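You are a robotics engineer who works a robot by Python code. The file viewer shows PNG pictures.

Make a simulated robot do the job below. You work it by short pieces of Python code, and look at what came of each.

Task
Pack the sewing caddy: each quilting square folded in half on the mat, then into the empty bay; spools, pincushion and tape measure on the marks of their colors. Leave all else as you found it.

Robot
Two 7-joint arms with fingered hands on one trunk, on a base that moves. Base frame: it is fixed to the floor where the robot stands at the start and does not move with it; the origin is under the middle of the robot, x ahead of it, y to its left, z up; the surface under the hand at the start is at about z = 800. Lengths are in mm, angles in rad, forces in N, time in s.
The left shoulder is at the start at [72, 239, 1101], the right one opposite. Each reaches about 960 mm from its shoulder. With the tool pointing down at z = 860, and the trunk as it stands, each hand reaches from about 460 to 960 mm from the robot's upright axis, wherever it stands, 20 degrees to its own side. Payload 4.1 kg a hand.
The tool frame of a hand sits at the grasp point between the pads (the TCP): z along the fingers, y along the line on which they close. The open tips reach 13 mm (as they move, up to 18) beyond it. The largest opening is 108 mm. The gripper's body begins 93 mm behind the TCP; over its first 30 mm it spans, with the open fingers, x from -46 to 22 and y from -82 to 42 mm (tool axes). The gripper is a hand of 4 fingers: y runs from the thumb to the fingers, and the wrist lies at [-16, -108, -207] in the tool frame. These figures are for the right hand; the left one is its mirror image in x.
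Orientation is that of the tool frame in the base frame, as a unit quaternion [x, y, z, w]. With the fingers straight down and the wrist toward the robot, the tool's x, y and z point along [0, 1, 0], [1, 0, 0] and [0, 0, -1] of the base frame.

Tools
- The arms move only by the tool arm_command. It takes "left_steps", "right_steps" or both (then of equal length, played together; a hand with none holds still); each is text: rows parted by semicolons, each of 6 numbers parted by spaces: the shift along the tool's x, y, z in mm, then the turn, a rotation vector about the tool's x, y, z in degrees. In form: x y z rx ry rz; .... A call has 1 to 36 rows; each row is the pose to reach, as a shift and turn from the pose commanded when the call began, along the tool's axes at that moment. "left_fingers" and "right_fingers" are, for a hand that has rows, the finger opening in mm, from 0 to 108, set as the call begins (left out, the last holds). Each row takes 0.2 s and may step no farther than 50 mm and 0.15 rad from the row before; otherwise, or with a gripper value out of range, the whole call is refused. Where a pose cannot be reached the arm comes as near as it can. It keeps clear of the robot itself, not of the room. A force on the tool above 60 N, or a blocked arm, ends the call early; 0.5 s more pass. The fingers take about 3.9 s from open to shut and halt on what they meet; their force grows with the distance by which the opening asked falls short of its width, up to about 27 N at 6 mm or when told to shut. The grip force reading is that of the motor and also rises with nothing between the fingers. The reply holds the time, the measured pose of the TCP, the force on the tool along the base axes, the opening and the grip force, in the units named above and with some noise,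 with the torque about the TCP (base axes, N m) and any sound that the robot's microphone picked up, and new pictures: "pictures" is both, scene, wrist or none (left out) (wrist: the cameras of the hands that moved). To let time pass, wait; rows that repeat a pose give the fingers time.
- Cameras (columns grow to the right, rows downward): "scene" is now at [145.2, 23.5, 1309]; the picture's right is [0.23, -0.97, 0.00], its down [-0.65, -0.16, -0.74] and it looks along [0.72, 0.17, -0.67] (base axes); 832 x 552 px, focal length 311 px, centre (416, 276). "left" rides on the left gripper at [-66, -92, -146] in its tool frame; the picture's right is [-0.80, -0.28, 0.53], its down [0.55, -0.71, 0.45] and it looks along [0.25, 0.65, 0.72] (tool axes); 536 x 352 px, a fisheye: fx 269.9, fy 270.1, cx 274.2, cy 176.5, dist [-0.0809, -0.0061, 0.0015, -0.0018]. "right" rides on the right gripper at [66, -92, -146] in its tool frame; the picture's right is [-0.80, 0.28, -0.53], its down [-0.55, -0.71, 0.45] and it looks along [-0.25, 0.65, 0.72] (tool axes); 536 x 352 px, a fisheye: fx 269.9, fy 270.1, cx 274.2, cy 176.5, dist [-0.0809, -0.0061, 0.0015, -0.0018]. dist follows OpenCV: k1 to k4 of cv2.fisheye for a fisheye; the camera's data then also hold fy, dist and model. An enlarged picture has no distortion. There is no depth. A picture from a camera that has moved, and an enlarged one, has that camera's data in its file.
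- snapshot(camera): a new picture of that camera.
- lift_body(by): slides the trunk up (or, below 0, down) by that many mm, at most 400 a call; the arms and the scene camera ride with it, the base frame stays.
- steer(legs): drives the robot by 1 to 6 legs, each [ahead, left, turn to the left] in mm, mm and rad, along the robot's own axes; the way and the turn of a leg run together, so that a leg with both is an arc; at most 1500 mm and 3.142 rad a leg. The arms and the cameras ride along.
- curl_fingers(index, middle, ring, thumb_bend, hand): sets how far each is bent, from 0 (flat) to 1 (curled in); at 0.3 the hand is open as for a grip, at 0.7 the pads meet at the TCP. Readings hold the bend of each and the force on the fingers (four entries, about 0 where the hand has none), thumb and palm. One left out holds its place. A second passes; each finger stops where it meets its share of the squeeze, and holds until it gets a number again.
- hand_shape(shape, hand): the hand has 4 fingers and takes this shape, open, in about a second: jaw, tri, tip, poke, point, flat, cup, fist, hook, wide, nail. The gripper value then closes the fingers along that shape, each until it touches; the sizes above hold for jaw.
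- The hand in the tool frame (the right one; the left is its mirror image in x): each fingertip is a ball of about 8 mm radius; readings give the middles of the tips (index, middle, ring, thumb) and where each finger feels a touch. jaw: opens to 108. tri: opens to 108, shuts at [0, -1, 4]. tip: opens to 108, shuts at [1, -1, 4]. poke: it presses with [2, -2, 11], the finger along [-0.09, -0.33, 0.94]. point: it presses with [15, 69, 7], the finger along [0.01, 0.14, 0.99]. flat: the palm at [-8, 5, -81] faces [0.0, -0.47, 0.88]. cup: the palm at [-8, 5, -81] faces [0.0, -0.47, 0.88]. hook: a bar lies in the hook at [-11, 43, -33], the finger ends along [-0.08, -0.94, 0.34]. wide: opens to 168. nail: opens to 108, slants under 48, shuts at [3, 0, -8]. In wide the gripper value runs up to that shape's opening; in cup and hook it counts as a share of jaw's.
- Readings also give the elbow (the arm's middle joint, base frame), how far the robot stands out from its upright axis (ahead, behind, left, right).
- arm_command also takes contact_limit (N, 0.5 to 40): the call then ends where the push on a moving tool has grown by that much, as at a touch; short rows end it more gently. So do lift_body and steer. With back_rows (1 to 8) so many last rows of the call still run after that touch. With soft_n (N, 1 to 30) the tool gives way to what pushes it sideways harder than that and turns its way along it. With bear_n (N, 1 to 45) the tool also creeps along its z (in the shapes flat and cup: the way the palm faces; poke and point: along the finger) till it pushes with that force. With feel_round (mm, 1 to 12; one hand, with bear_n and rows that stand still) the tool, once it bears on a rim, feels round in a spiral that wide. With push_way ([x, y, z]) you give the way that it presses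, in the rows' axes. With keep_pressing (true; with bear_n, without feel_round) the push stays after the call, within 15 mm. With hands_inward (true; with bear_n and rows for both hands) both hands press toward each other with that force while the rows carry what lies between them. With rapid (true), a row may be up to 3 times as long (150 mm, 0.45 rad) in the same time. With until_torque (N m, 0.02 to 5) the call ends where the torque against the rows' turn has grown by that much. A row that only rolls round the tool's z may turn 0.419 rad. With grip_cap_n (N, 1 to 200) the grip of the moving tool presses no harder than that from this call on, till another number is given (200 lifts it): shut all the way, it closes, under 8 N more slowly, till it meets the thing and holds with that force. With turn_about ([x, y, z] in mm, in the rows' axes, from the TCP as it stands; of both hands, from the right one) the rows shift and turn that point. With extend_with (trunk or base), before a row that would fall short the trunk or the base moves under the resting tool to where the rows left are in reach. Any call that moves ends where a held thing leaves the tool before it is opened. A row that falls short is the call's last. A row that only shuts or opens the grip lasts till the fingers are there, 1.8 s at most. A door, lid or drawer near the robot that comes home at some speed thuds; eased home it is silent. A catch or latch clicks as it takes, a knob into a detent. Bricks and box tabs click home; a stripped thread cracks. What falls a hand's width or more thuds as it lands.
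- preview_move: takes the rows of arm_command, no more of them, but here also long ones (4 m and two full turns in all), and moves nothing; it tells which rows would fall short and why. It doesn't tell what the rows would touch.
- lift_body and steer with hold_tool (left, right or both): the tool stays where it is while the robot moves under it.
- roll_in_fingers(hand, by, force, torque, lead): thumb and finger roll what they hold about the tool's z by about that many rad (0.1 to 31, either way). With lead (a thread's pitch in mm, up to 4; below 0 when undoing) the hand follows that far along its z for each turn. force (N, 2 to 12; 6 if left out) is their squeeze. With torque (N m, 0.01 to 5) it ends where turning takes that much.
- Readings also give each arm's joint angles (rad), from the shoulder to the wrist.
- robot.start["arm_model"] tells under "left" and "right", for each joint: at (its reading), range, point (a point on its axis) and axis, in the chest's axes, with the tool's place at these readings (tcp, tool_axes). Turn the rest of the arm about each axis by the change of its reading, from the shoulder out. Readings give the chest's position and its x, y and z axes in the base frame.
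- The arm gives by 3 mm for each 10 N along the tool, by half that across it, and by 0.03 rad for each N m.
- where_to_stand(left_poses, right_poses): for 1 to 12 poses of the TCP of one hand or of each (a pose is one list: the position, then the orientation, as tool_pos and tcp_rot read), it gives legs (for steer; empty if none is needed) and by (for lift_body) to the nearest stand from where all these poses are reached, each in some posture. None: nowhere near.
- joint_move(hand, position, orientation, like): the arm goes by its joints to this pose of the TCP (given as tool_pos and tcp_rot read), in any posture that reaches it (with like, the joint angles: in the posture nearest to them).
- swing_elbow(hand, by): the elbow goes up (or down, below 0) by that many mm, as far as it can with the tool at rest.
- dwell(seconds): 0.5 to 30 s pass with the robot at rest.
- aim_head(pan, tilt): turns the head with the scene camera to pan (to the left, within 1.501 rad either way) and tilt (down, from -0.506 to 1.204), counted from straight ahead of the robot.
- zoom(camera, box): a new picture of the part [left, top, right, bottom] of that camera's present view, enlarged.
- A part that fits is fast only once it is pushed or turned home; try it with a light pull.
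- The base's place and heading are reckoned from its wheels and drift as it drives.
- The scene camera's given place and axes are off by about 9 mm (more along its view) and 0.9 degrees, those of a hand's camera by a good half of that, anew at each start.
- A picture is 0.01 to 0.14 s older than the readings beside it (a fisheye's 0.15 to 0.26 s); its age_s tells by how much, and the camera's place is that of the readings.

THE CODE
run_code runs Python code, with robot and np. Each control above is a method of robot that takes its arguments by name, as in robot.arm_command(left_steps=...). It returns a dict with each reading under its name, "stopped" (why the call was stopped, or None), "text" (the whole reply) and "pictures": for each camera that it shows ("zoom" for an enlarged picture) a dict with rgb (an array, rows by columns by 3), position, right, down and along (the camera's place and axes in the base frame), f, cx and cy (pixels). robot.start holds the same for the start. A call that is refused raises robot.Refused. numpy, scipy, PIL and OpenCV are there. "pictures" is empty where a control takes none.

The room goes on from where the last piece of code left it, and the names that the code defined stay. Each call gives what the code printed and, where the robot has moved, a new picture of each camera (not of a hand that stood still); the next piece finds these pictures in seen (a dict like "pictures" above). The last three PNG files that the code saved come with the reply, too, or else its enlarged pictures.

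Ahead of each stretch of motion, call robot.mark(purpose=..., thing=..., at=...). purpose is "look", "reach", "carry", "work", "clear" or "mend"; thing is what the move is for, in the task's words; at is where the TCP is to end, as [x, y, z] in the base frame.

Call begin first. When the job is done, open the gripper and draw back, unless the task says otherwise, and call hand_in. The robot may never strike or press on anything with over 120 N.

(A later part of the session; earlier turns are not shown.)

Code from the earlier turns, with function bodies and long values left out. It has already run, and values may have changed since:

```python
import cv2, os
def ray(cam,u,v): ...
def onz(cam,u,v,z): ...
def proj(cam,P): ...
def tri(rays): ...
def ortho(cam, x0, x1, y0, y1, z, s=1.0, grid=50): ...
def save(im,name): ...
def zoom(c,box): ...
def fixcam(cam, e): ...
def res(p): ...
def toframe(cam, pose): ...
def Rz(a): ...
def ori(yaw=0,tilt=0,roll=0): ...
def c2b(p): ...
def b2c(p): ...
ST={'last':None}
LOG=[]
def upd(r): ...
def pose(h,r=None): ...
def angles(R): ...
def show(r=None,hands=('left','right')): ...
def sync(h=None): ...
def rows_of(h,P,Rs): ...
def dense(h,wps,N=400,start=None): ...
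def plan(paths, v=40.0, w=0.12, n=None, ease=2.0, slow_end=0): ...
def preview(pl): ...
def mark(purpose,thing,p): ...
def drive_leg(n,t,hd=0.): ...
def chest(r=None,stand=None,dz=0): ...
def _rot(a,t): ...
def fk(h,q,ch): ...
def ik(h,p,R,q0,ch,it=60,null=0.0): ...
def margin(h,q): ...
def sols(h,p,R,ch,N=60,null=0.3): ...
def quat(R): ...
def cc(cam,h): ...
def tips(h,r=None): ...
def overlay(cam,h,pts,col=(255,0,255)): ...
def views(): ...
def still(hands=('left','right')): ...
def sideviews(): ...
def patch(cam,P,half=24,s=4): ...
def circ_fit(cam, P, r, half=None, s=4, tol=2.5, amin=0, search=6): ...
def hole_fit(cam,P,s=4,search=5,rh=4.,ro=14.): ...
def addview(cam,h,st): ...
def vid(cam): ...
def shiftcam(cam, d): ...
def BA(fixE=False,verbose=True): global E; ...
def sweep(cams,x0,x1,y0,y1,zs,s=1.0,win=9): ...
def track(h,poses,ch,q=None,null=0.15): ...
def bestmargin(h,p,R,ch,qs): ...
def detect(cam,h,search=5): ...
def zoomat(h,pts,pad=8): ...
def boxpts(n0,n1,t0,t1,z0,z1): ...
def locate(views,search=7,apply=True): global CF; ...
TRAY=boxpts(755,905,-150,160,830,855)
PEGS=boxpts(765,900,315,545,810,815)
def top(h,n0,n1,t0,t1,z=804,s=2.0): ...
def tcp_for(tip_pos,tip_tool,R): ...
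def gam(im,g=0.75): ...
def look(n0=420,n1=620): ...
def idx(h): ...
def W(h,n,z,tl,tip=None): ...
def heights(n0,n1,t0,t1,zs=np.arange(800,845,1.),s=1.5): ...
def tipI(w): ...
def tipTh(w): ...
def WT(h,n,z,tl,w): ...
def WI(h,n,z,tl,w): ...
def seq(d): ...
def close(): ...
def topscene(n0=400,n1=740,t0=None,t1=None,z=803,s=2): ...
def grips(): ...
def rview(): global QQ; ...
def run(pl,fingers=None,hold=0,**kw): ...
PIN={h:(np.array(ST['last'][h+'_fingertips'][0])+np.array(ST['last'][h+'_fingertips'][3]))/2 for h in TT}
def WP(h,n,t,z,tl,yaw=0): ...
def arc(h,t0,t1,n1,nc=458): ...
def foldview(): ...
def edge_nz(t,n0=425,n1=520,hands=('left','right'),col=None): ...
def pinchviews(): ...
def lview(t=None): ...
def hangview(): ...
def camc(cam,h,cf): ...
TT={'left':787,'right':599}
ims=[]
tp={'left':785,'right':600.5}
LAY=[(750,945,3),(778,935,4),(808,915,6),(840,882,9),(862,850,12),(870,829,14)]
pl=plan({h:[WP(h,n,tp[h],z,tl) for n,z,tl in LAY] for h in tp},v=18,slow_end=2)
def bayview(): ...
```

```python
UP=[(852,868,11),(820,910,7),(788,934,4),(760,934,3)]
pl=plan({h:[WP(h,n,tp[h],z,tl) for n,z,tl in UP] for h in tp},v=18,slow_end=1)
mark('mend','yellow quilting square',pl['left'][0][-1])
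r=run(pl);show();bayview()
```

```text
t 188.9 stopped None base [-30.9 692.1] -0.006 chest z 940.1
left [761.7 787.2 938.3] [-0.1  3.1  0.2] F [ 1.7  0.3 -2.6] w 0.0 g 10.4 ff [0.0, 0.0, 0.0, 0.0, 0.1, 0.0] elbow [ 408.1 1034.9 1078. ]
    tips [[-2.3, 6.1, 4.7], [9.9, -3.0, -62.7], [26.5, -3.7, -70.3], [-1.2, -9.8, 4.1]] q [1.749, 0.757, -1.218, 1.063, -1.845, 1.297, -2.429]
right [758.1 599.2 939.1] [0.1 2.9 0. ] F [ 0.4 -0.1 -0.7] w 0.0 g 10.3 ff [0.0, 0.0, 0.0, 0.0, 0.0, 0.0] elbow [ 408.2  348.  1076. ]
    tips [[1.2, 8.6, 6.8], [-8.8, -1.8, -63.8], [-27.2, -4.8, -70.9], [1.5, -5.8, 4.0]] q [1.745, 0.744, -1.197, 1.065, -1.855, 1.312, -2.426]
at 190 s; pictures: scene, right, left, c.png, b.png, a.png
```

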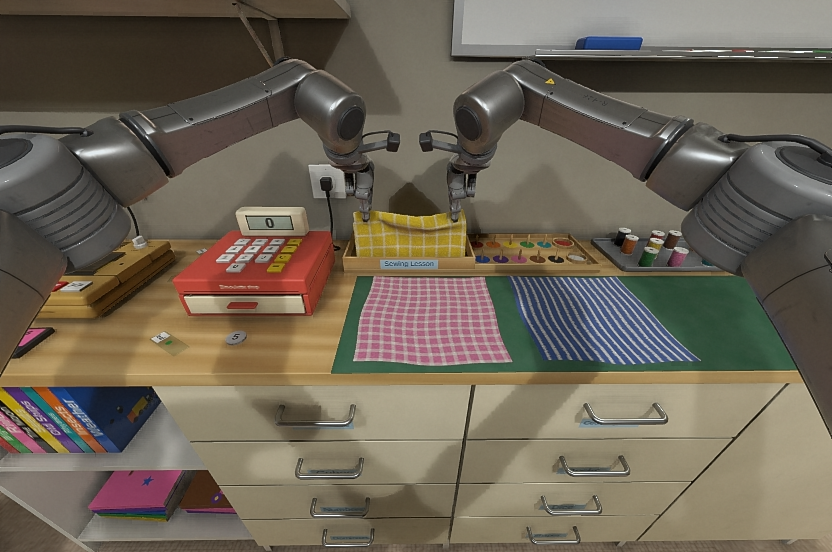

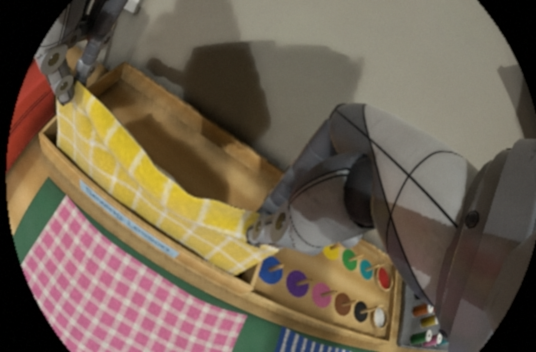

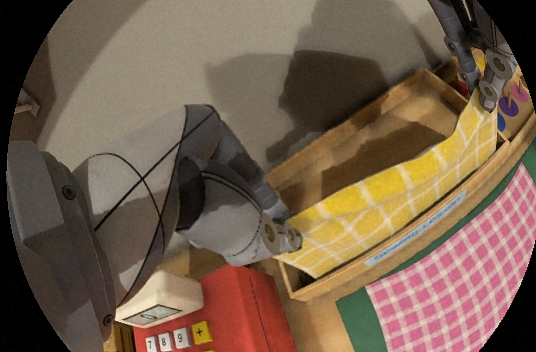

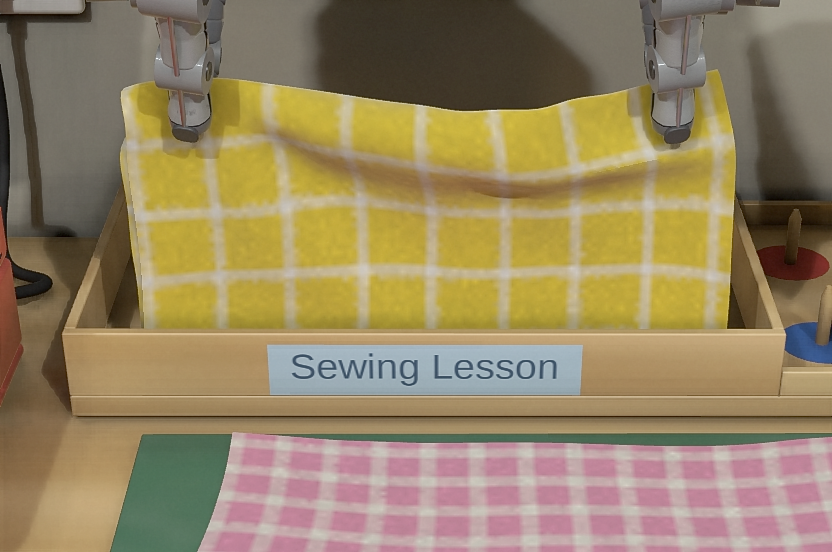

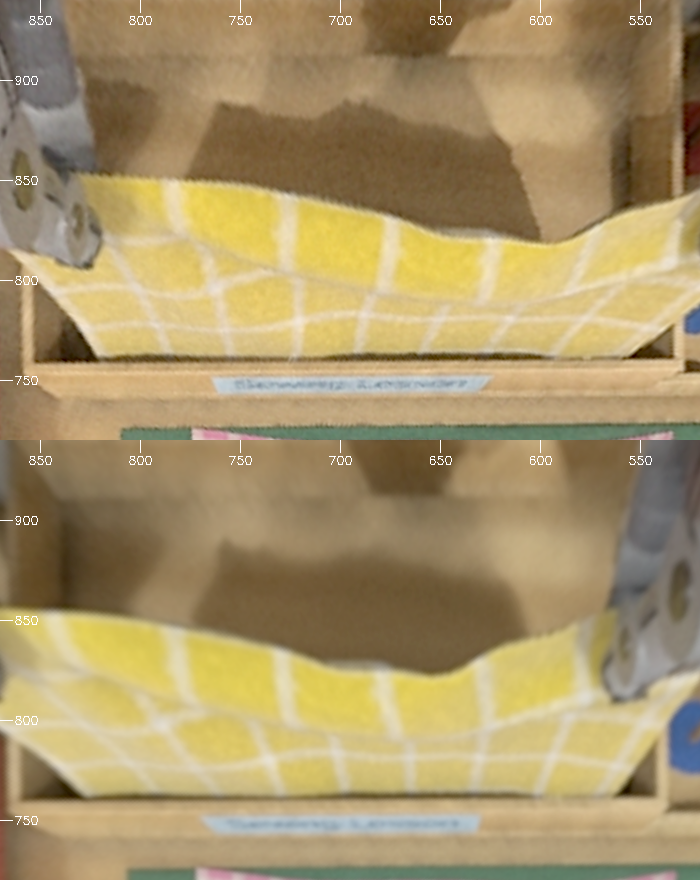

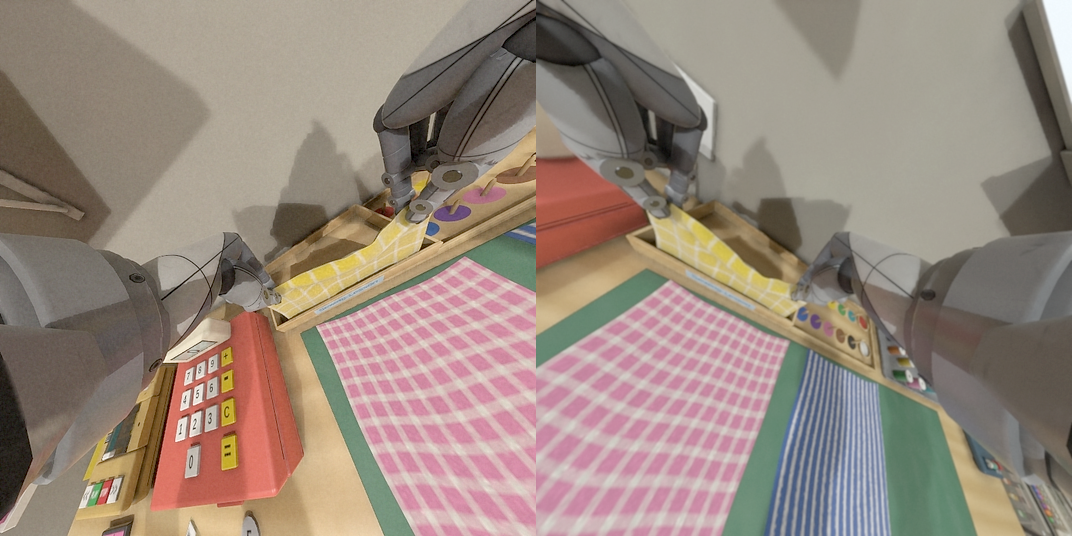

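```python
LAY=[(763,921,3),(774,909,4),(795,897,6),(825,877,9),(852,852,12),(868,829,14)]
pl=plan({h:[WP(h,n,tp[h],z,tl) for n,z,tl in LAY] for h in tp},v=16,slow_end=1)
mark('carry','yellow quilting square',pl['left'][0][-1])
r=run(pl);show();bayview()
```

```text
t 192.6 stopped None base [-30.9 692.1] -0.006 chest z 940.1
left [869.2 786.4 834.1] [-0.2 13.8  0.1] F [ 0.1 -0.5 -1.2] w 0.0 g 9.8 ff [0.0, 0.0, 0.1, 0.0, 0.0, 0.0] elbow [ 434.5  990.1 1009. ]
    tips [[-2.3, 6.1, 4.7], [9.9, -3.0, -62.7], [26.5, -3.7, -70.3], [-1.2, -9.8, 4.1]] q [1.611, 0.586, -1.265, 0.78, -2.016, 0.92, -2.47]
right [865.9 599.5 833.9] [ 0.2 14.  -0.2] F [-1.1 -0.8  0.5] w 0.0 g 9.9 ff [0.1, 0.0, 0.0, 0.1, 0.1, 0.0] elbow [ 433.6  390.6 1008. ]
    tips [[1.2, 8.6, 6.8], [-8.8, -1.8, -63.8], [-27.2, -4.8, -70.9], [1.5, -5.8, 4.0]] q [1.609, 0.579, -1.251, 0.796, -2.04, 0.93, -2.454]
at 193 s; pictures: scene, right, left, c.png, b.png, a.png
```

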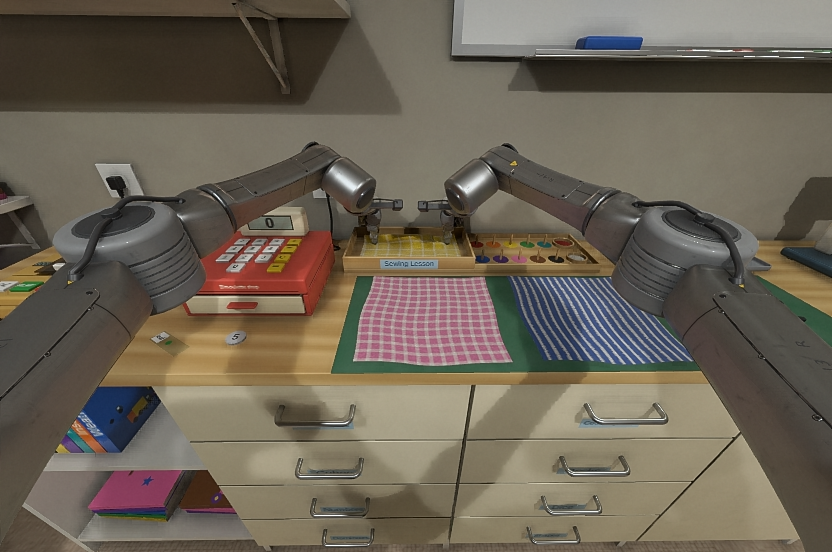

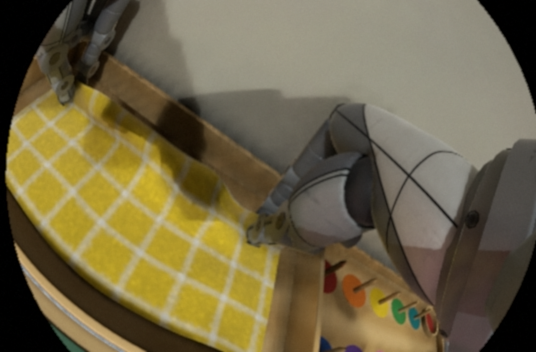

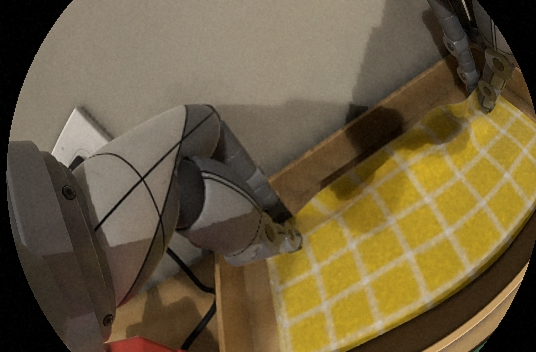

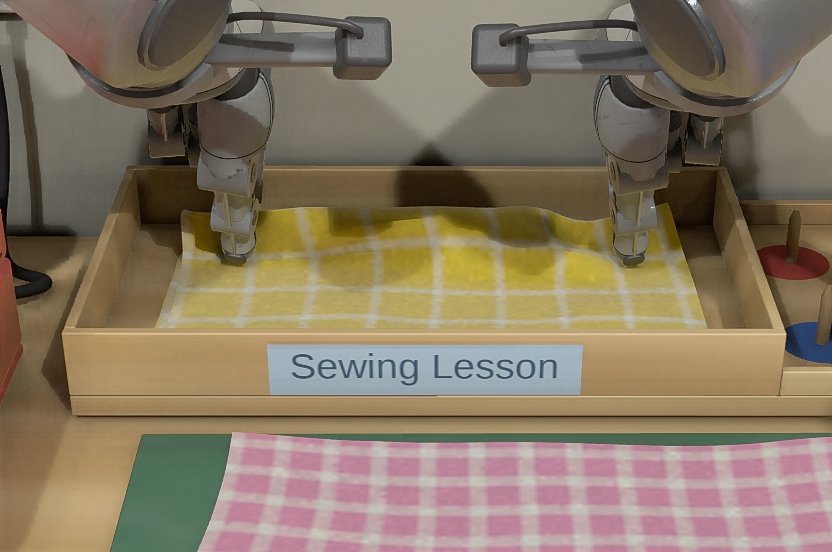

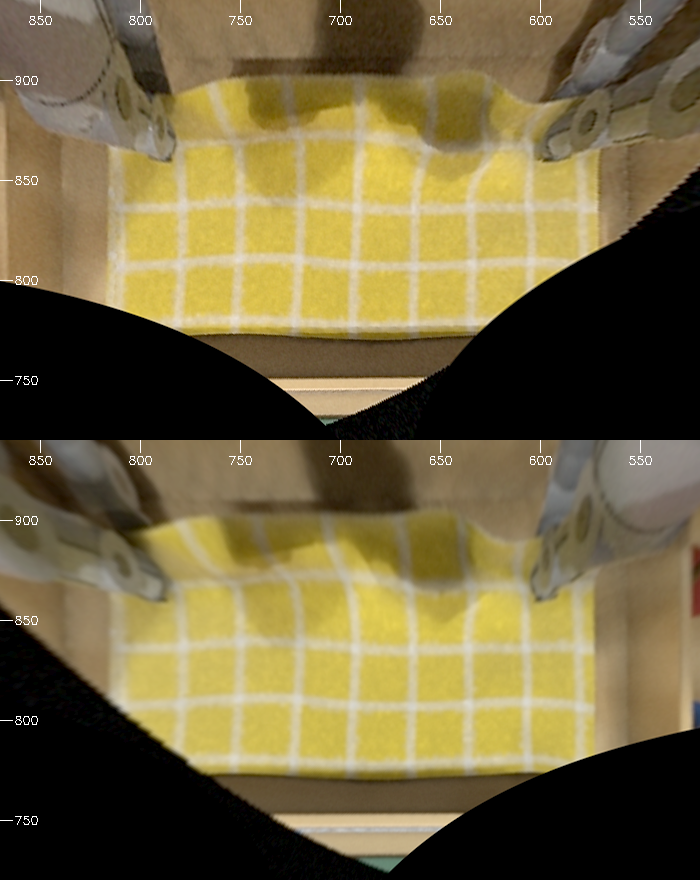

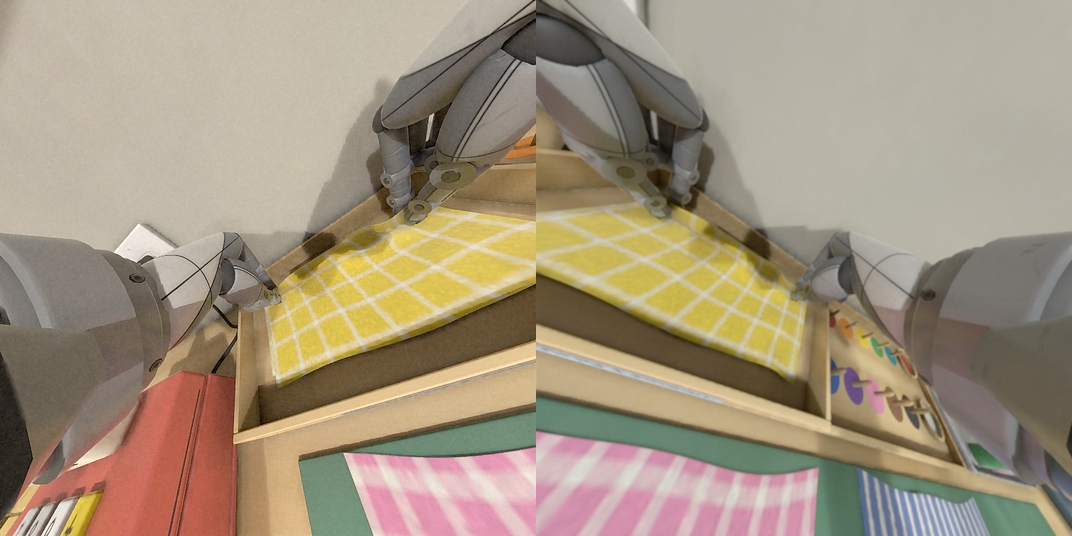

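```python
for i,(a,kw,r) in enumerate(LOG):
    hs=[h for h in('left','right') if h+'_steps' in a]
    h=hs[-1];p,R=pose(h,r);T=tips(h,r)
    print(i,r['time_s'],''.join(x[0] for x in hs),'rows',a[h+'_steps'].count(';')+1,'f',a.get(h+'_fingers'),kw,'tcp',p.round(),'tilt',angles(R)[1],'I',T[0][[0,2]].round(),'Th',T[3][[0,2]].round(),'w',r[h+'_gripper_width'],'g',r[h+'_grip_force'],r['stopped'] or '')
```

```text
0 13.5 r rows 8 f 36.0 {} tcp [508. -49. 835.] tilt -0.09455216737899665 I [534. 830.] Th [482. 832.] w 35.5 g 0.1 
1 21.9 lr rows 9 f 36.0 {} tcp [508. -48. 820.] tilt -0.09455216737899665 I [534. 816.] Th [482. 817.] w 35.5 g 0.1 
2 23.9 lr rows 7 f None {'bear_n': 4} tcp [514. -47. 816.] tilt -0.09455216737899665 I [537. 812.] Th [490. 814.] w 35.5 g 0.1 
3 24.8 lr rows 4 f 0.0 {'bear_n': 4} tcp [514. -47. 817.] tilt 0.15924053037041908 I [530. 812.] Th [496. 814.] w 15.6 g 0.0 stopped in row 1 (left hand): the held thing left the tool; the commanded pose is now the measured one
4 31.1 lr rows 3 f None {} tcp [515. -48. 831.] tilt 0.09455216737898392 I [520. 827.] Th [507. 827.] w 0.0 g 6.7 
5 33.6 lr rows 11 f 56.0 {} tcp [522. -46. 822.] tilt 1.2394452757381174 I [559. 818.] Th [486. 819.] w 59.1 g 0.0 
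6 35.1 lr rows 5 f None {} tcp [524. -46. 818.] tilt 2.131476387500848 I [561. 814.] Th [488. 814.] w 59.3 g 0.2 
7 37.6 lr rows 2 f 24.0 {} tcp [526. -46. 817.] tilt 2.573105145694664 I [549. 813.] Th [510. 813.] w 22.6 g 0.1 
8 43.5 lr rows 3 f 0.0 {} tcp [523. -46. 817.] tilt 2.6393174719656494 I [527. 813.] Th [514. 814.] w 0.0 g 27.4 
9 47.0 lr rows 4 f None {} tcp [525. -46. 838.] tilt 2.637827412397192 I [529. 834.] Th [519. 834.] w 0.0 g 18.8 
10 60.3 lr rows 15 f 76.0 {} tcp [490. -41. 819.] tilt 11.745503729731249 I [535. 824.] Th [445. 807.] w 75.2 g 0.0 
11 62.3 lr rows 8 f None {} tcp [461. -41. 802.] tilt 17.86989046042602 I [506. 811.] Th [418. 785.] w 75.4 g 0.1 
12 63.4 lr rows 3 f None {} tcp [460. -41. 801.] tilt 18.29280188443021 I [506. 811.] Th [417. 784.] w 77.9 g 0.0 
13 64.6 lr rows 5 f None {} tcp [442. -40. 799.] tilt 20.191745645798303 I [487. 810.] Th [400. 780.] w 76.6 g 0.0 
14 66.0 lr rows 6 f None {} tcp [471. -41. 851.] tilt 5.915026864029729 I [516. 852.] Th [425. 843.] w 74.5 g 0.1 
15 68.1 lr rows 9 f None {} tcp [449. -40. 804.] tilt 14.632882400834418 I [493. 811.] Th [405. 790.] w 77.7 g 0.1 
16 69.8 lr rows 6 f None {} tcp [433. -41. 802.] tilt 14.33486397258724 I [483. 811.] Th [390. 787.] w 78.3 g 0.1 
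17 71.5 r rows 7 f None {} tcp [445.  -6. 826.] tilt 13.06072724008024 I [489. 833.] Th [400. 813.] w 76.2 g 0.1 
18 73.2 r rows 6 f None {} tcp [444. -11. 804.] tilt 14.407068669139385 I [489. 811.] Th [400. 790.] w 74.7 g 0.1 
19 75.0 lr rows 8 f None {} tcp [422. -11. 797.] tilt 20.191745645798303 I [467. 809.] Th [380. 779.] w 76.8 g 0.0 
20 77.5 r rows 12 f None {} tcp [598. -48. 821.] tilt -6.61966592749185 I [642. 811.] Th [552. 824.] w 75.4 g 0.0 
21 79.4 r rows 7 f None {} tcp [636. -47. 821.] tilt -6.361894488997821 I [682. 812.] Th [590. 823.] w 75.6 g 0.1 
22 81.7 lr rows 10 f None {} tcp [459. -37. 825.] tilt 16.103794386615345 I [504. 834.] Th [416. 810.] w 75.6 g 0.1 
23 84.4 lr rows 11 f None {} tcp [423. -40. 795.] tilt 24.49833101806034 I [466. 810.] Th [382. 773.] w 76.8 g 0.1 
24 88.8 lr rows 14 f 46.0 {} tcp [438. -40. 797.] tilt 30.39200656571167 I [469. 810.] Th [413. 779.] w 49.2 g 0.0 
25 91.7 lr rows 12 f 0.0 {'grip_cap_n': 10} tcp [457. -39. 812.] tilt 29.7352568630527 I [488. 824.] Th [444. 800.] w 37.6 g 0.1 
26 97.4 lr rows 9 f None {} tcp [367. -41. 826.] tilt 18.036679403221697 I [373. 823.] Th [362. 820.] w 0.0 g 2.6 
27 101.6 r rows 18 f 100.0 {} tcp [414. -15. 818.] tilt 12.062268473471338 I [472. 827.] Th [358. 804.] w 99.2 g 0.1 
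28 104.7 r rows 13 f None {} tcp [481. -15. 800.] tilt 11.997906898459593 I [541. 809.] Th [426. 786.] w 97.8 g 0.0 
29 107.9 lr rows 10 f None {} tcp [507. -15. 805.] tilt 13.121222148313395 I [552. 809.] Th [451. 790.] w 94.6 g 0.0 
30 110.4 r rows 10 f None {} tcp [441. -12. 820.] tilt -6.863897759127077 I [498. 809.] Th [384. 826.] w 101.3 g 0.0 
31 112.1 r rows 6 f None {} tcp [457. -12. 820.] tilt -6.962780514403614 I [513. 811.] Th [399. 826.] w 91.8 g 0.0 
32 114.2 r rows 6 f None {} tcp [445. -12. 814.] tilt 0.22840526859482968 I [503. 810.] Th [387. 812.] w 101.5 g 0.3 
33 117.7 r rows 14 f 58.0 {} tcp [474. -21. 795.] tilt 28.787261024332743 I [509. 809.] Th [443. 775.] w 60.0 g 0.0 
34 119.5 r rows 6 f None {} tcp [481. -21. 821.] tilt 29.532257872721217 I [516. 835.] Th [451. 801.] w 62.3 g 0.1 
35 123.0 r rows 15 f 0.0 {'grip_cap_n': 10} tcp [469. -16. 821.] tilt 29.469952938750435 I [470. 818.] Th [459. 811.] w 0.0 g 9.9 
36 127.2 lr rows 13 f None {} tcp [365. -28. 826.] tilt 17.417339277844196 I [365. 823.] Th [353. 818.] w 0.0 g 9.8 
37 131.1 lr rows 17 f None {} tcp [575. -23. 825.] tilt -12.091879867195763 I [575. 822.] Th [562. 824.] w 0.0 g 10.1 
38 133.8 lr rows 11 f 30.0 {} tcp [551. -24. 875.] tilt -0.3129825239221913 I [575. 870.] Th [527. 871.] w 31.2 g 0.0 
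39 135.9 lr rows 8 f 46.0 {} tcp [473. -25. 811.] tilt 28.16147021734495 I [502. 823.] Th [447. 794.] w 45.6 g 0.2 
40 138.4 lr rows 10 f None {} tcp [437. -26. 799.] tilt 30.165998972140887 I [466. 811.] Th [412. 781.] w 47.3 g 0.0 
41 140.9 lr rows 9 f None {} tcp [468. -25. 808.] tilt 14.082935519757205 I [501. 813.] Th [439. 798.] w 47.7 g 0.1 
42 142.1 lr rows 3 f None {} tcp [477. -26. 824.] tilt 20.9985358105938 I [507. 831.] Th [449. 810.] w 46.7 g 0.1 
43 145.1 lr rows 13 f 0.0 {'grip_cap_n': 10} tcp [480. -26. 821.] tilt 21.67147807717721 I [476. 819.] Th [463. 811.] w 1.3 g 9.9 
44 148.7 lr rows 5 f None {} tcp [483. -26. 846.] tilt 21.93307722062466 I [478. 844.] Th [466. 835.] w 0.0 g 9.8 
45 153.2 lr rows 3 f None {} tcp [487. -26. 825.] tilt 21.93307722062466 I [483. 821.] Th [472. 815.] w 0.0 g 9.7 
46 155.0 lr rows 7 f 20.0 {} tcp [495. -26. 825.] tilt 21.93307722062466 I [514. 828.] Th [479. 816.] w 21.9 g 0.1 
47 156.8 lr rows 7 f 0.0 {'grip_cap_n': 10} tcp [486. -25. 821.] tilt 20.157100177243397 I [496. 820.] Th [480. 813.] w 0.0 g 10.5 
48 159.7 lr rows 11 f None {} tcp [576. -28. 955.] tilt 3.3356085942807856 I [585. 951.] Th [569. 950.] w 0.0 g 9.7 
49 164.3 lr rows 15 f None {} tcp [ 448. -164.  824.] tilt 24.00579710679107 I [458. 822.] Th [443. 816.] w 0.0 g 9.5 
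50 167.9 l rows 12 f None {} tcp [479.  29. 825.] tilt 29.889185480060398 I [510. 837.] Th [451. 805.] w 49.8 g 0.1 
51 170.0 l rows 8 f 20.0 {} tcp [485.  29. 828.] tilt 29.889185480060398 I [501. 833.] Th [471. 816.] w 19.9 g 0.0 
52 171.9 l rows 7 f 0.0 {'grip_cap_n': 10} tcp [480.  29. 821.] tilt 17.86525139970534 I [487. 818.] Th [472. 814.] w 0.0 g 9.9 
53 173.8 lr rows 7 f None {} tcp [ 478. -161.  850.] tilt 18.219844531106 I [488. 847.] Th [474. 844.] w 0.0 g 9.5 
54 178.1 lr rows 15 f None {} tcp [571. -35. 951.] tilt 3.176446664642304 I [580. 944.] Th [565. 946.] w 0.0 g 10.0 
55 186.1 lr rows 14 f None {} tcp [868. 599. 835.] tilt 14.18111667737509 I [878. 830.] Th [863. 829.] w 0.0 g 10.5 
56 188.9 lr rows 12 f None {} tcp [758. 599. 939.] tilt 2.8917604119698166 I [767. 933.] Th [752. 935.] w 0.0 g 10.3 
57 192.6 lr rows 13 f None {} tcp [866. 599. 834.] tilt 14.026835527751674 I [876. 829.] Th [861. 829.] w 0.0 g 9.9
at 193 s; pictures: none, as the robot has not moved
```

```python
REL=[(868,829,14),(870,829,14),(873,830,14),(876,832,14),(877,837,14),(876,848,14),(872,864,13),(864,882,12),(853,896,12),(845,902,12)]
pl=seq({h:[WP(h,n,tp[h],z,tl) for n,z,tl in REL] for h in tp})
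mark('clear','yellow quilting square',pl['left'][0][-1])
r=run(pl,fingers=22);show();bayview()
```

```text
t 196.5 stopped None base [-30.9 692.1] -0.006 chest z 940.6
left [846.2 786.5 906.5] [-0.1 11.7  0.1] F [-1.7 -0.3 -1.3] w 23.0 g 0.1 ff [0.1, 0.1, 0.0, 0.1, 0.0, 0.1] elbow [ 425.7  997.8 1049. ]
    tips [[0.2, 19.6, 4.9], [8.2, -3.8, -51.2], [27.0, -7.9, -59.7], [1.2, -19.7, 3.1]] q [1.702, 0.635, -1.241, 0.82, -1.943, 1.052, -2.51]
right [842.6 599.  907.6] [ 0.2 12.1 -0.1] F [ 0.6  0.8 -0.3] w 24.3 g 0.1 ff [0.0, 0.1, 0.1, 0.0, 0.0, 0.0] elbow [ 426.2  382.8 1044. ]
    tips [[0.5, 19.0, 3.6], [-8.7, -5.6, -50.7], [-26.1, -8.0, -59.2], [-1.2, -19.1, 3.1]] q [1.686, 0.627, -1.19, 0.84, -1.99, 1.077, -2.503]
at 196 s; pictures: scene, right, left, c.png, b.png, a.png
```

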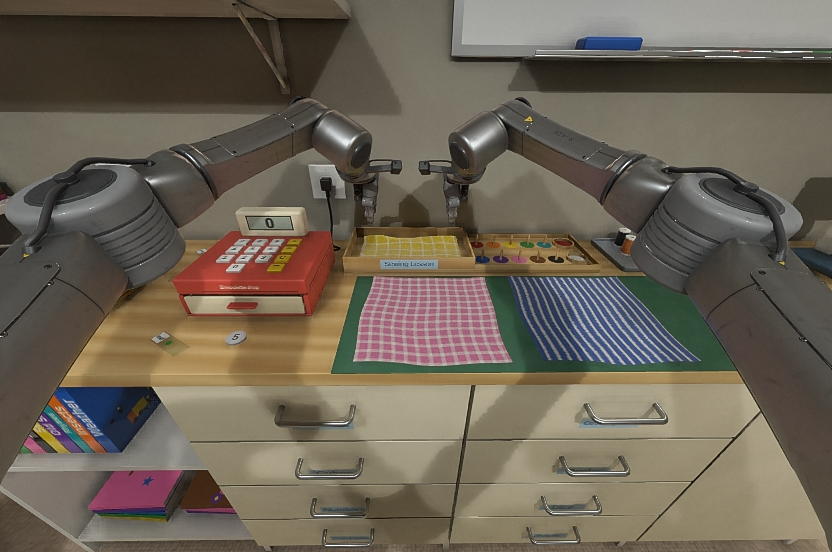

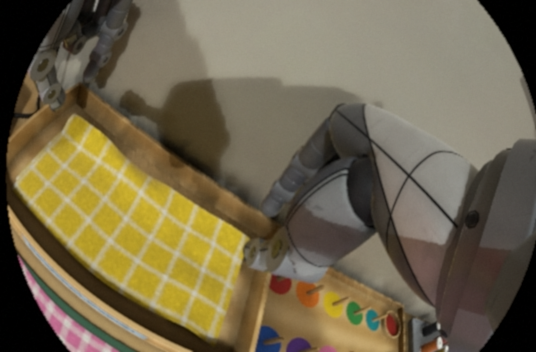

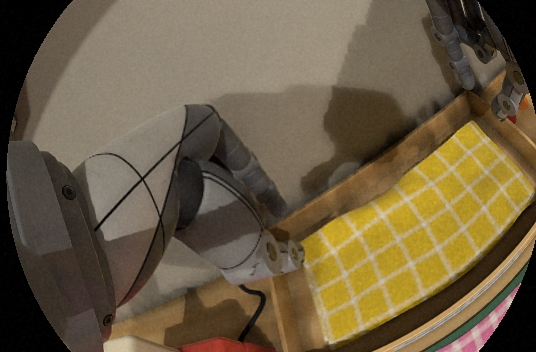

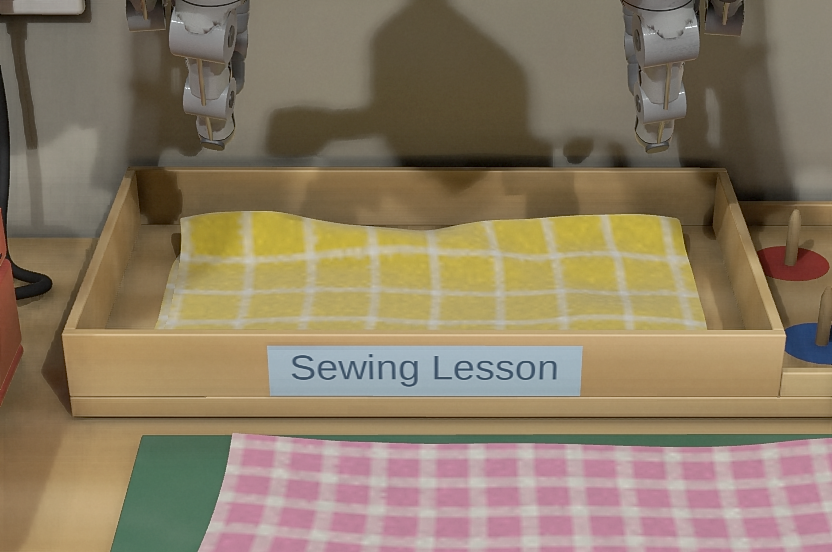

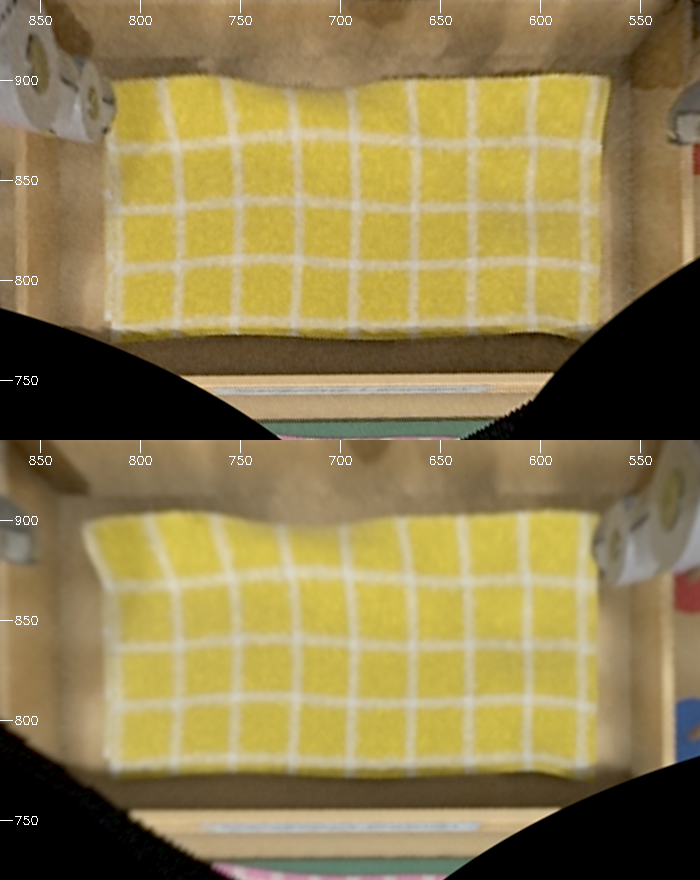

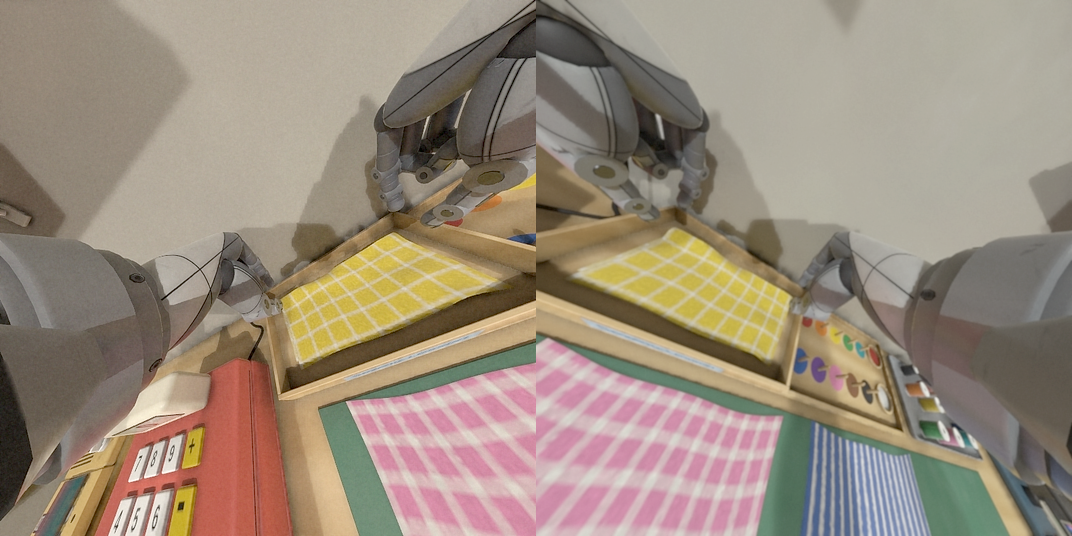

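```python
mark('reach','pink quilting square',[680,750,906])
r=upd(robot.steer(legs=[drive_leg(-199,655)]));sync();show()
D=locate([(zoomat('scene',PEGS),'scene'),(zoomat('scene',TRAY),'scene'),(zoomat('right',PEGS),'right'),(zoomat('left',PEGS),'left')]);show()
TT={'left':757,'right':554}
ims=[ortho(cc(zoomat('scene',boxpts(430,750,500,820,795,810),1),'scene'),430,750,500,820,802.5,2)]
for h in('left','right'):
    ims.append(ortho(cc(zoomat(h,boxpts(430,750,500,820,795,810),1),h),430,750,500,820,802.5,2))
save(np.hstack(ims),'a.png')
```

```text
t 198.5 stopped None base [-198.   653.9] -0.001 chest z 940.6
left [682.2 750.7 905.7] [ 0.1 11.7  0.1] F [-0.5  0.7 -1.7] w 23.0 g 0.1 ff [0.1, 0.0, 0.0, 0.0, 0.0, 0.0] elbow [ 260.6  960.8 1049. ]
    tips [[0.2, 19.6, 4.9], [8.2, -3.8, -51.2], [27.0, -7.9, -59.7], [1.2, -19.7, 3.1]] q [1.702, 0.635, -1.241, 0.819, -1.943, 1.052, -2.512]
right [678.5 563.2 907. ] [ 0.4 12.1 -0.1] F [-0.4  0.5 -0.6] w 24.3 g 0.0 ff [0.1, 0.1, 0.1, 0.0, 0.0, 0.1] elbow [ 262.1  345.4 1044. ]
    tips [[0.5, 19.0, 3.6], [-8.7, -5.6, -50.7], [-26.1, -8.0, -59.2], [-1.2, -19.1, 3.1]] q [1.686, 0.628, -1.19, 0.841, -1.991, 1.077, -2.501]
scene 9 [2.5 1.8]
scene 4 [3.4 1.2]
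right 1 [1.2 4.1]
left 4 [0.4 4.7]
shift [2.2 4. ] -0.0022 rms 0.84
t 198.5 stopped None base [-200.2  648.2] 0.001 chest z 940.6
left [679.8 746.9 905.7] [ 0.2 11.7  0.1] F [-0.5  0.7 -1.7] w 23.0 g 0.1 ff [0.1, 0.0, 0.0, 0.0, 0.0, 0.0] elbow [ 257.8  956.  1049. ]
    tips [[0.2, 19.6, 4.9], [8.2, -3.8, -51.2], [27.0, -7.9, -59.7], [1.2, -19.7, 3.1]] q [1.702, 0.635, -1.241, 0.819, -1.943, 1.052, -2.512]
right [676.5 559.3 907. ] [ 0.5 12.1 -0.1] F [-0.4  0.5 -0.6] w 24.3 g 0.0 ff [0.1, 0.1, 0.1, 0.0, 0.0, 0.1] elbow [ 260.6  340.7 1044. ]
    tips [[0.5, 19.0, 3.6], [-8.7, -5.6, -50.7], [-26.1, -8.0, -59.2], [-1.2, -19.1, 3.1]] q [1.686, 0.628, -1.19, 0.841, -1.991, 1.077, -2.501]
at 199 s; pictures: scene, right, left, a.png
```

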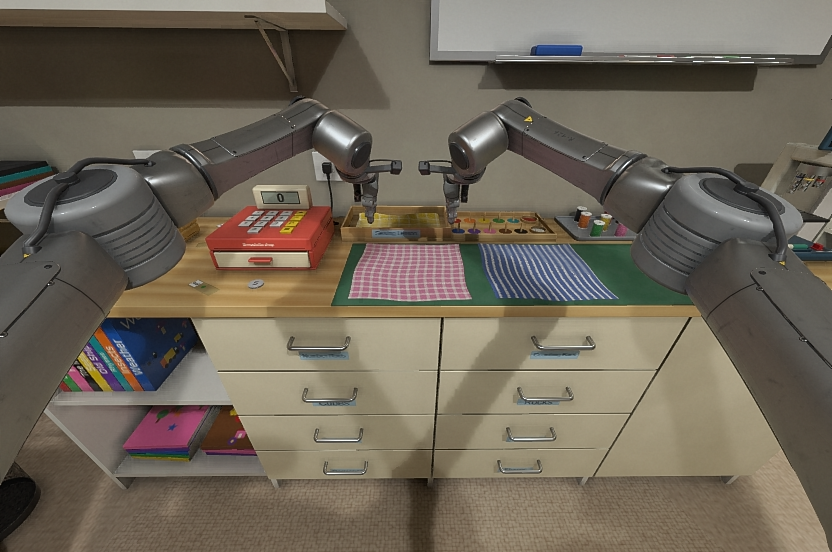

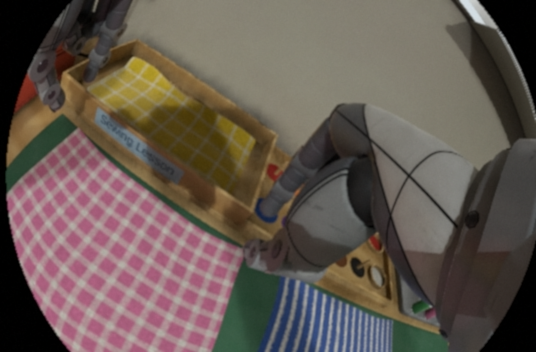

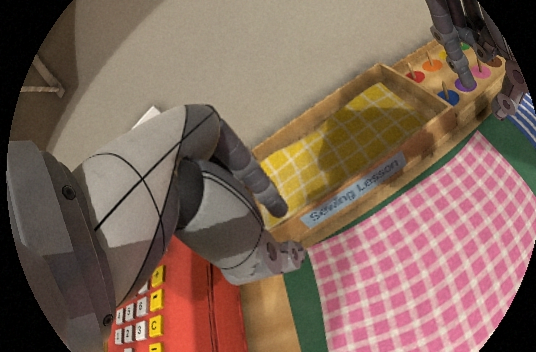

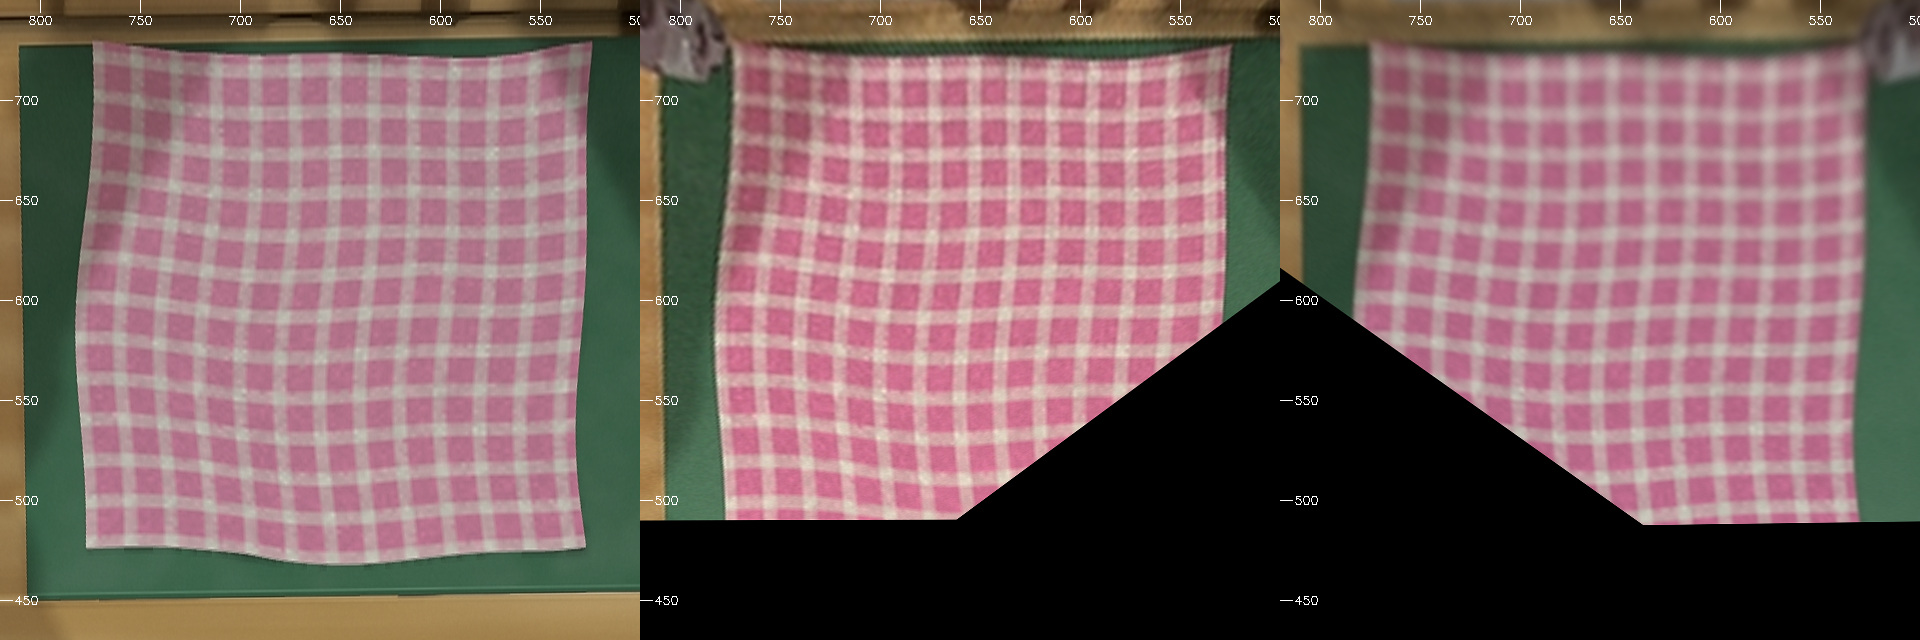

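```python
TT={'left':753,'right':551};EE={'left':454.,'right':457.}
ne={'left':476.5,'right':474.5}
pl=plan({h:[WI(h,n,z,tl,76) for n,z,tl in [(630,892,12),(550,862,14),(ne[h]+37,836,16),(ne[h]+30,818,16)]] for h in TT},v=28,slow_end=1)
print(len(pl['left'][0]),preview(pl)[:200])
mark('reach','pink quilting square',pl['left'][0][-1])
r=run(pl,fingers=76);show()
def edgeview(n0=400,n1=560,z=803):
    c=(TT['left']+TT['right'])/2
    ims=[gam(ortho(cc(zoomat('scene',boxpts(n0,n1,c-160,c+160,z,z+10),1),'scene'),n0,n1,c-160,c+160,z,2.5,grid=20))]
    for h in('left','right'): ims.append(gam(ortho(cc(robot.snapshot(camera=h)['pictures'][h],h),n0,n1,c-160,c+160,z,2.5,grid=20)))
    save(np.vstack(ims),'c.png')
edgeview()
for h in TT: print(tips(h)[[0,3]])
```

```text
12 every row is in reach
left fingertips at the last pose, as now bent (base frame): [[174.0, 876.0, 811.0], [136.0, 871.0, 857.0], [123.0, 886.0, 865.0], [138.0, 864.0, 801.0]]
right fingertips at the l
t 201.4 stopped None base [-200.2  648.3] 0.001 chest z 940.6
left [460.2 753.4 808.9] [-0.3 16.2 -0. ] F [-0.6  0.8  0.5] w 79.0 g 0.1 ff [0.0, 0.0, 0.1, 0.1, 0.1, 0.0] elbow [ 205.2 1085.1 1045. ]
    tips [[0.4, 46.1, 4.6], [8.2, -3.8, -51.2], [27.0, -7.9, -59.7], [5.7, -46.2, 3.1]] q [1.606, 0.99, -1.337, 1.937, -2.285, 1.292, -1.707]
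right [457.7 551.3 810.2] [-0.1 16.  -0.2] F [ 1.2  0.3 -0.3] w 77.0 g 0.1 ff [0.0, 0.1, 0.1, 0.1, 0.1, 0.1] elbow [ 213.   216.4 1036. ]
    tips [[0.1, 46.0, 4.1], [-8.7, -5.6, -50.7], [-26.1, -8.0, -59.2], [-4.9, -45.6, 2.3]] q [1.581, 0.963, -1.292, 1.937, -2.292, 1.344, -1.714]
[[505.8 753.5 817.3]
 [416.7 759.3 793. ]]
[[503.1 551.2 818.9]
 [414.5 546.4 795.4]]
at 201 s; pictures: scene, right, left, c.png
```

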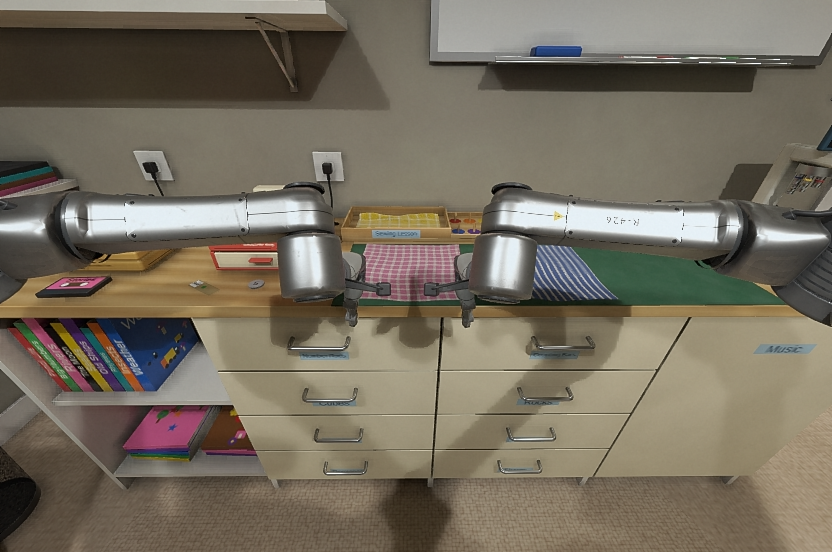

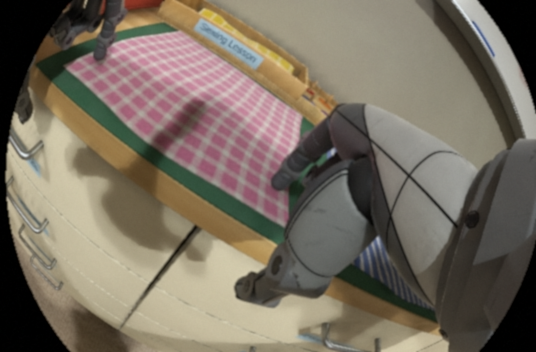

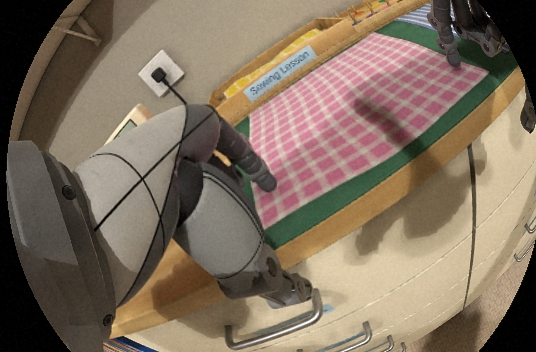

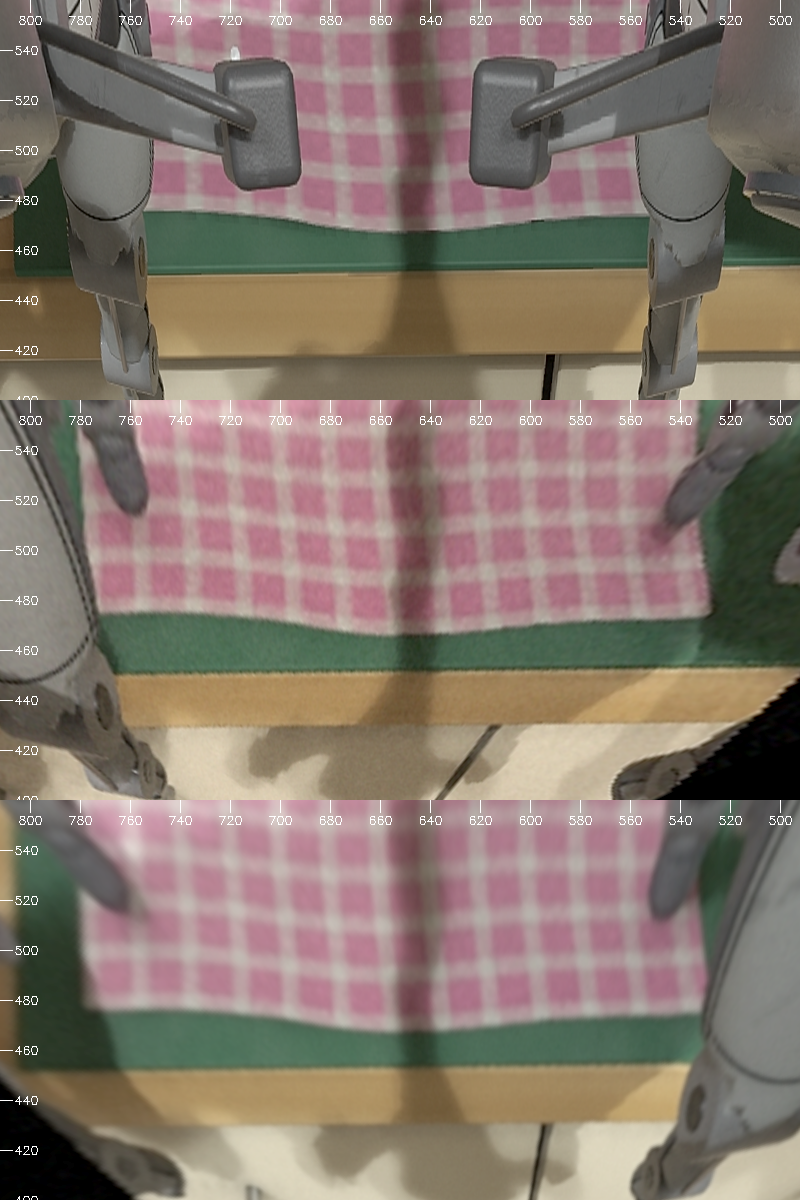

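```python
def dragrows(h,n0,n1):
    A=[(n0,812,16),(n0,808.5,16),(n0-1,807.3,16)]
    for i,s in enumerate([.08,.24,.44,.64,.82,.95,1.]): A.append((n0-1+(n1-n0+1)*s,807.3,16+8*s))
    return [WI(h,n,z,tl,76) for n,z,tl in A]
pl=seq({h:dragrows(h,ne[h]+30,EE[h]+4) for h in TT})
mark('work','pink quilting square',pl['left'][0][-1])
r=run(pl);show();edgeview(380,540)
for h in TT: print(tips(h)[[0,3]])
close()
```

```text
off right [ 0.4 -0.5  2.2]
t 203.9 stopped None base [-200.1  648.2] 0.001 chest z 940.7
left [414.4 753.5 794.4] [-0.2 24.4 -0.2] F [2.7 0.3 5.4] w 78.1 g 0.1 ff [0.2, 0.1, 0.0, 0.0, 0.1, 0.0] elbow [ 204.6 1091.8 1033. ]
    tips [[0.0, 47.5, 4.2], [8.2, -3.8, -51.2], [27.0, -7.9, -59.7], [5.7, -46.2, 3.1]] q [1.567, 0.998, -1.351, 2.192, -2.51, 1.447, -1.494]
right [417.6 550.5 794.7] [-0.  24.4 -0.1] F [4.3 0.3 3.3] w 75.0 g 0.0 ff [0.3, 0.0, 0.0, 0.0, 0.0, 0.0] elbow [ 213.4  212.  1024. ]
    tips [[0.1, 46.0, 4.1], [-8.7, -5.6, -50.7], [-26.1, -8.0, -59.2], [-4.9, -45.6, 2.3]] q [1.545, 0.967, -1.316, 2.175, -2.515, 1.487, -1.515]
[[459.4 753.3 810.2]
 [373.6 759.3 772.5]]
[[461.2 550.6 810. ]
 [377.  545.6 773.8]]
at 204 s; pictures: scene, right, left, c.png, a.png, b.png
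```

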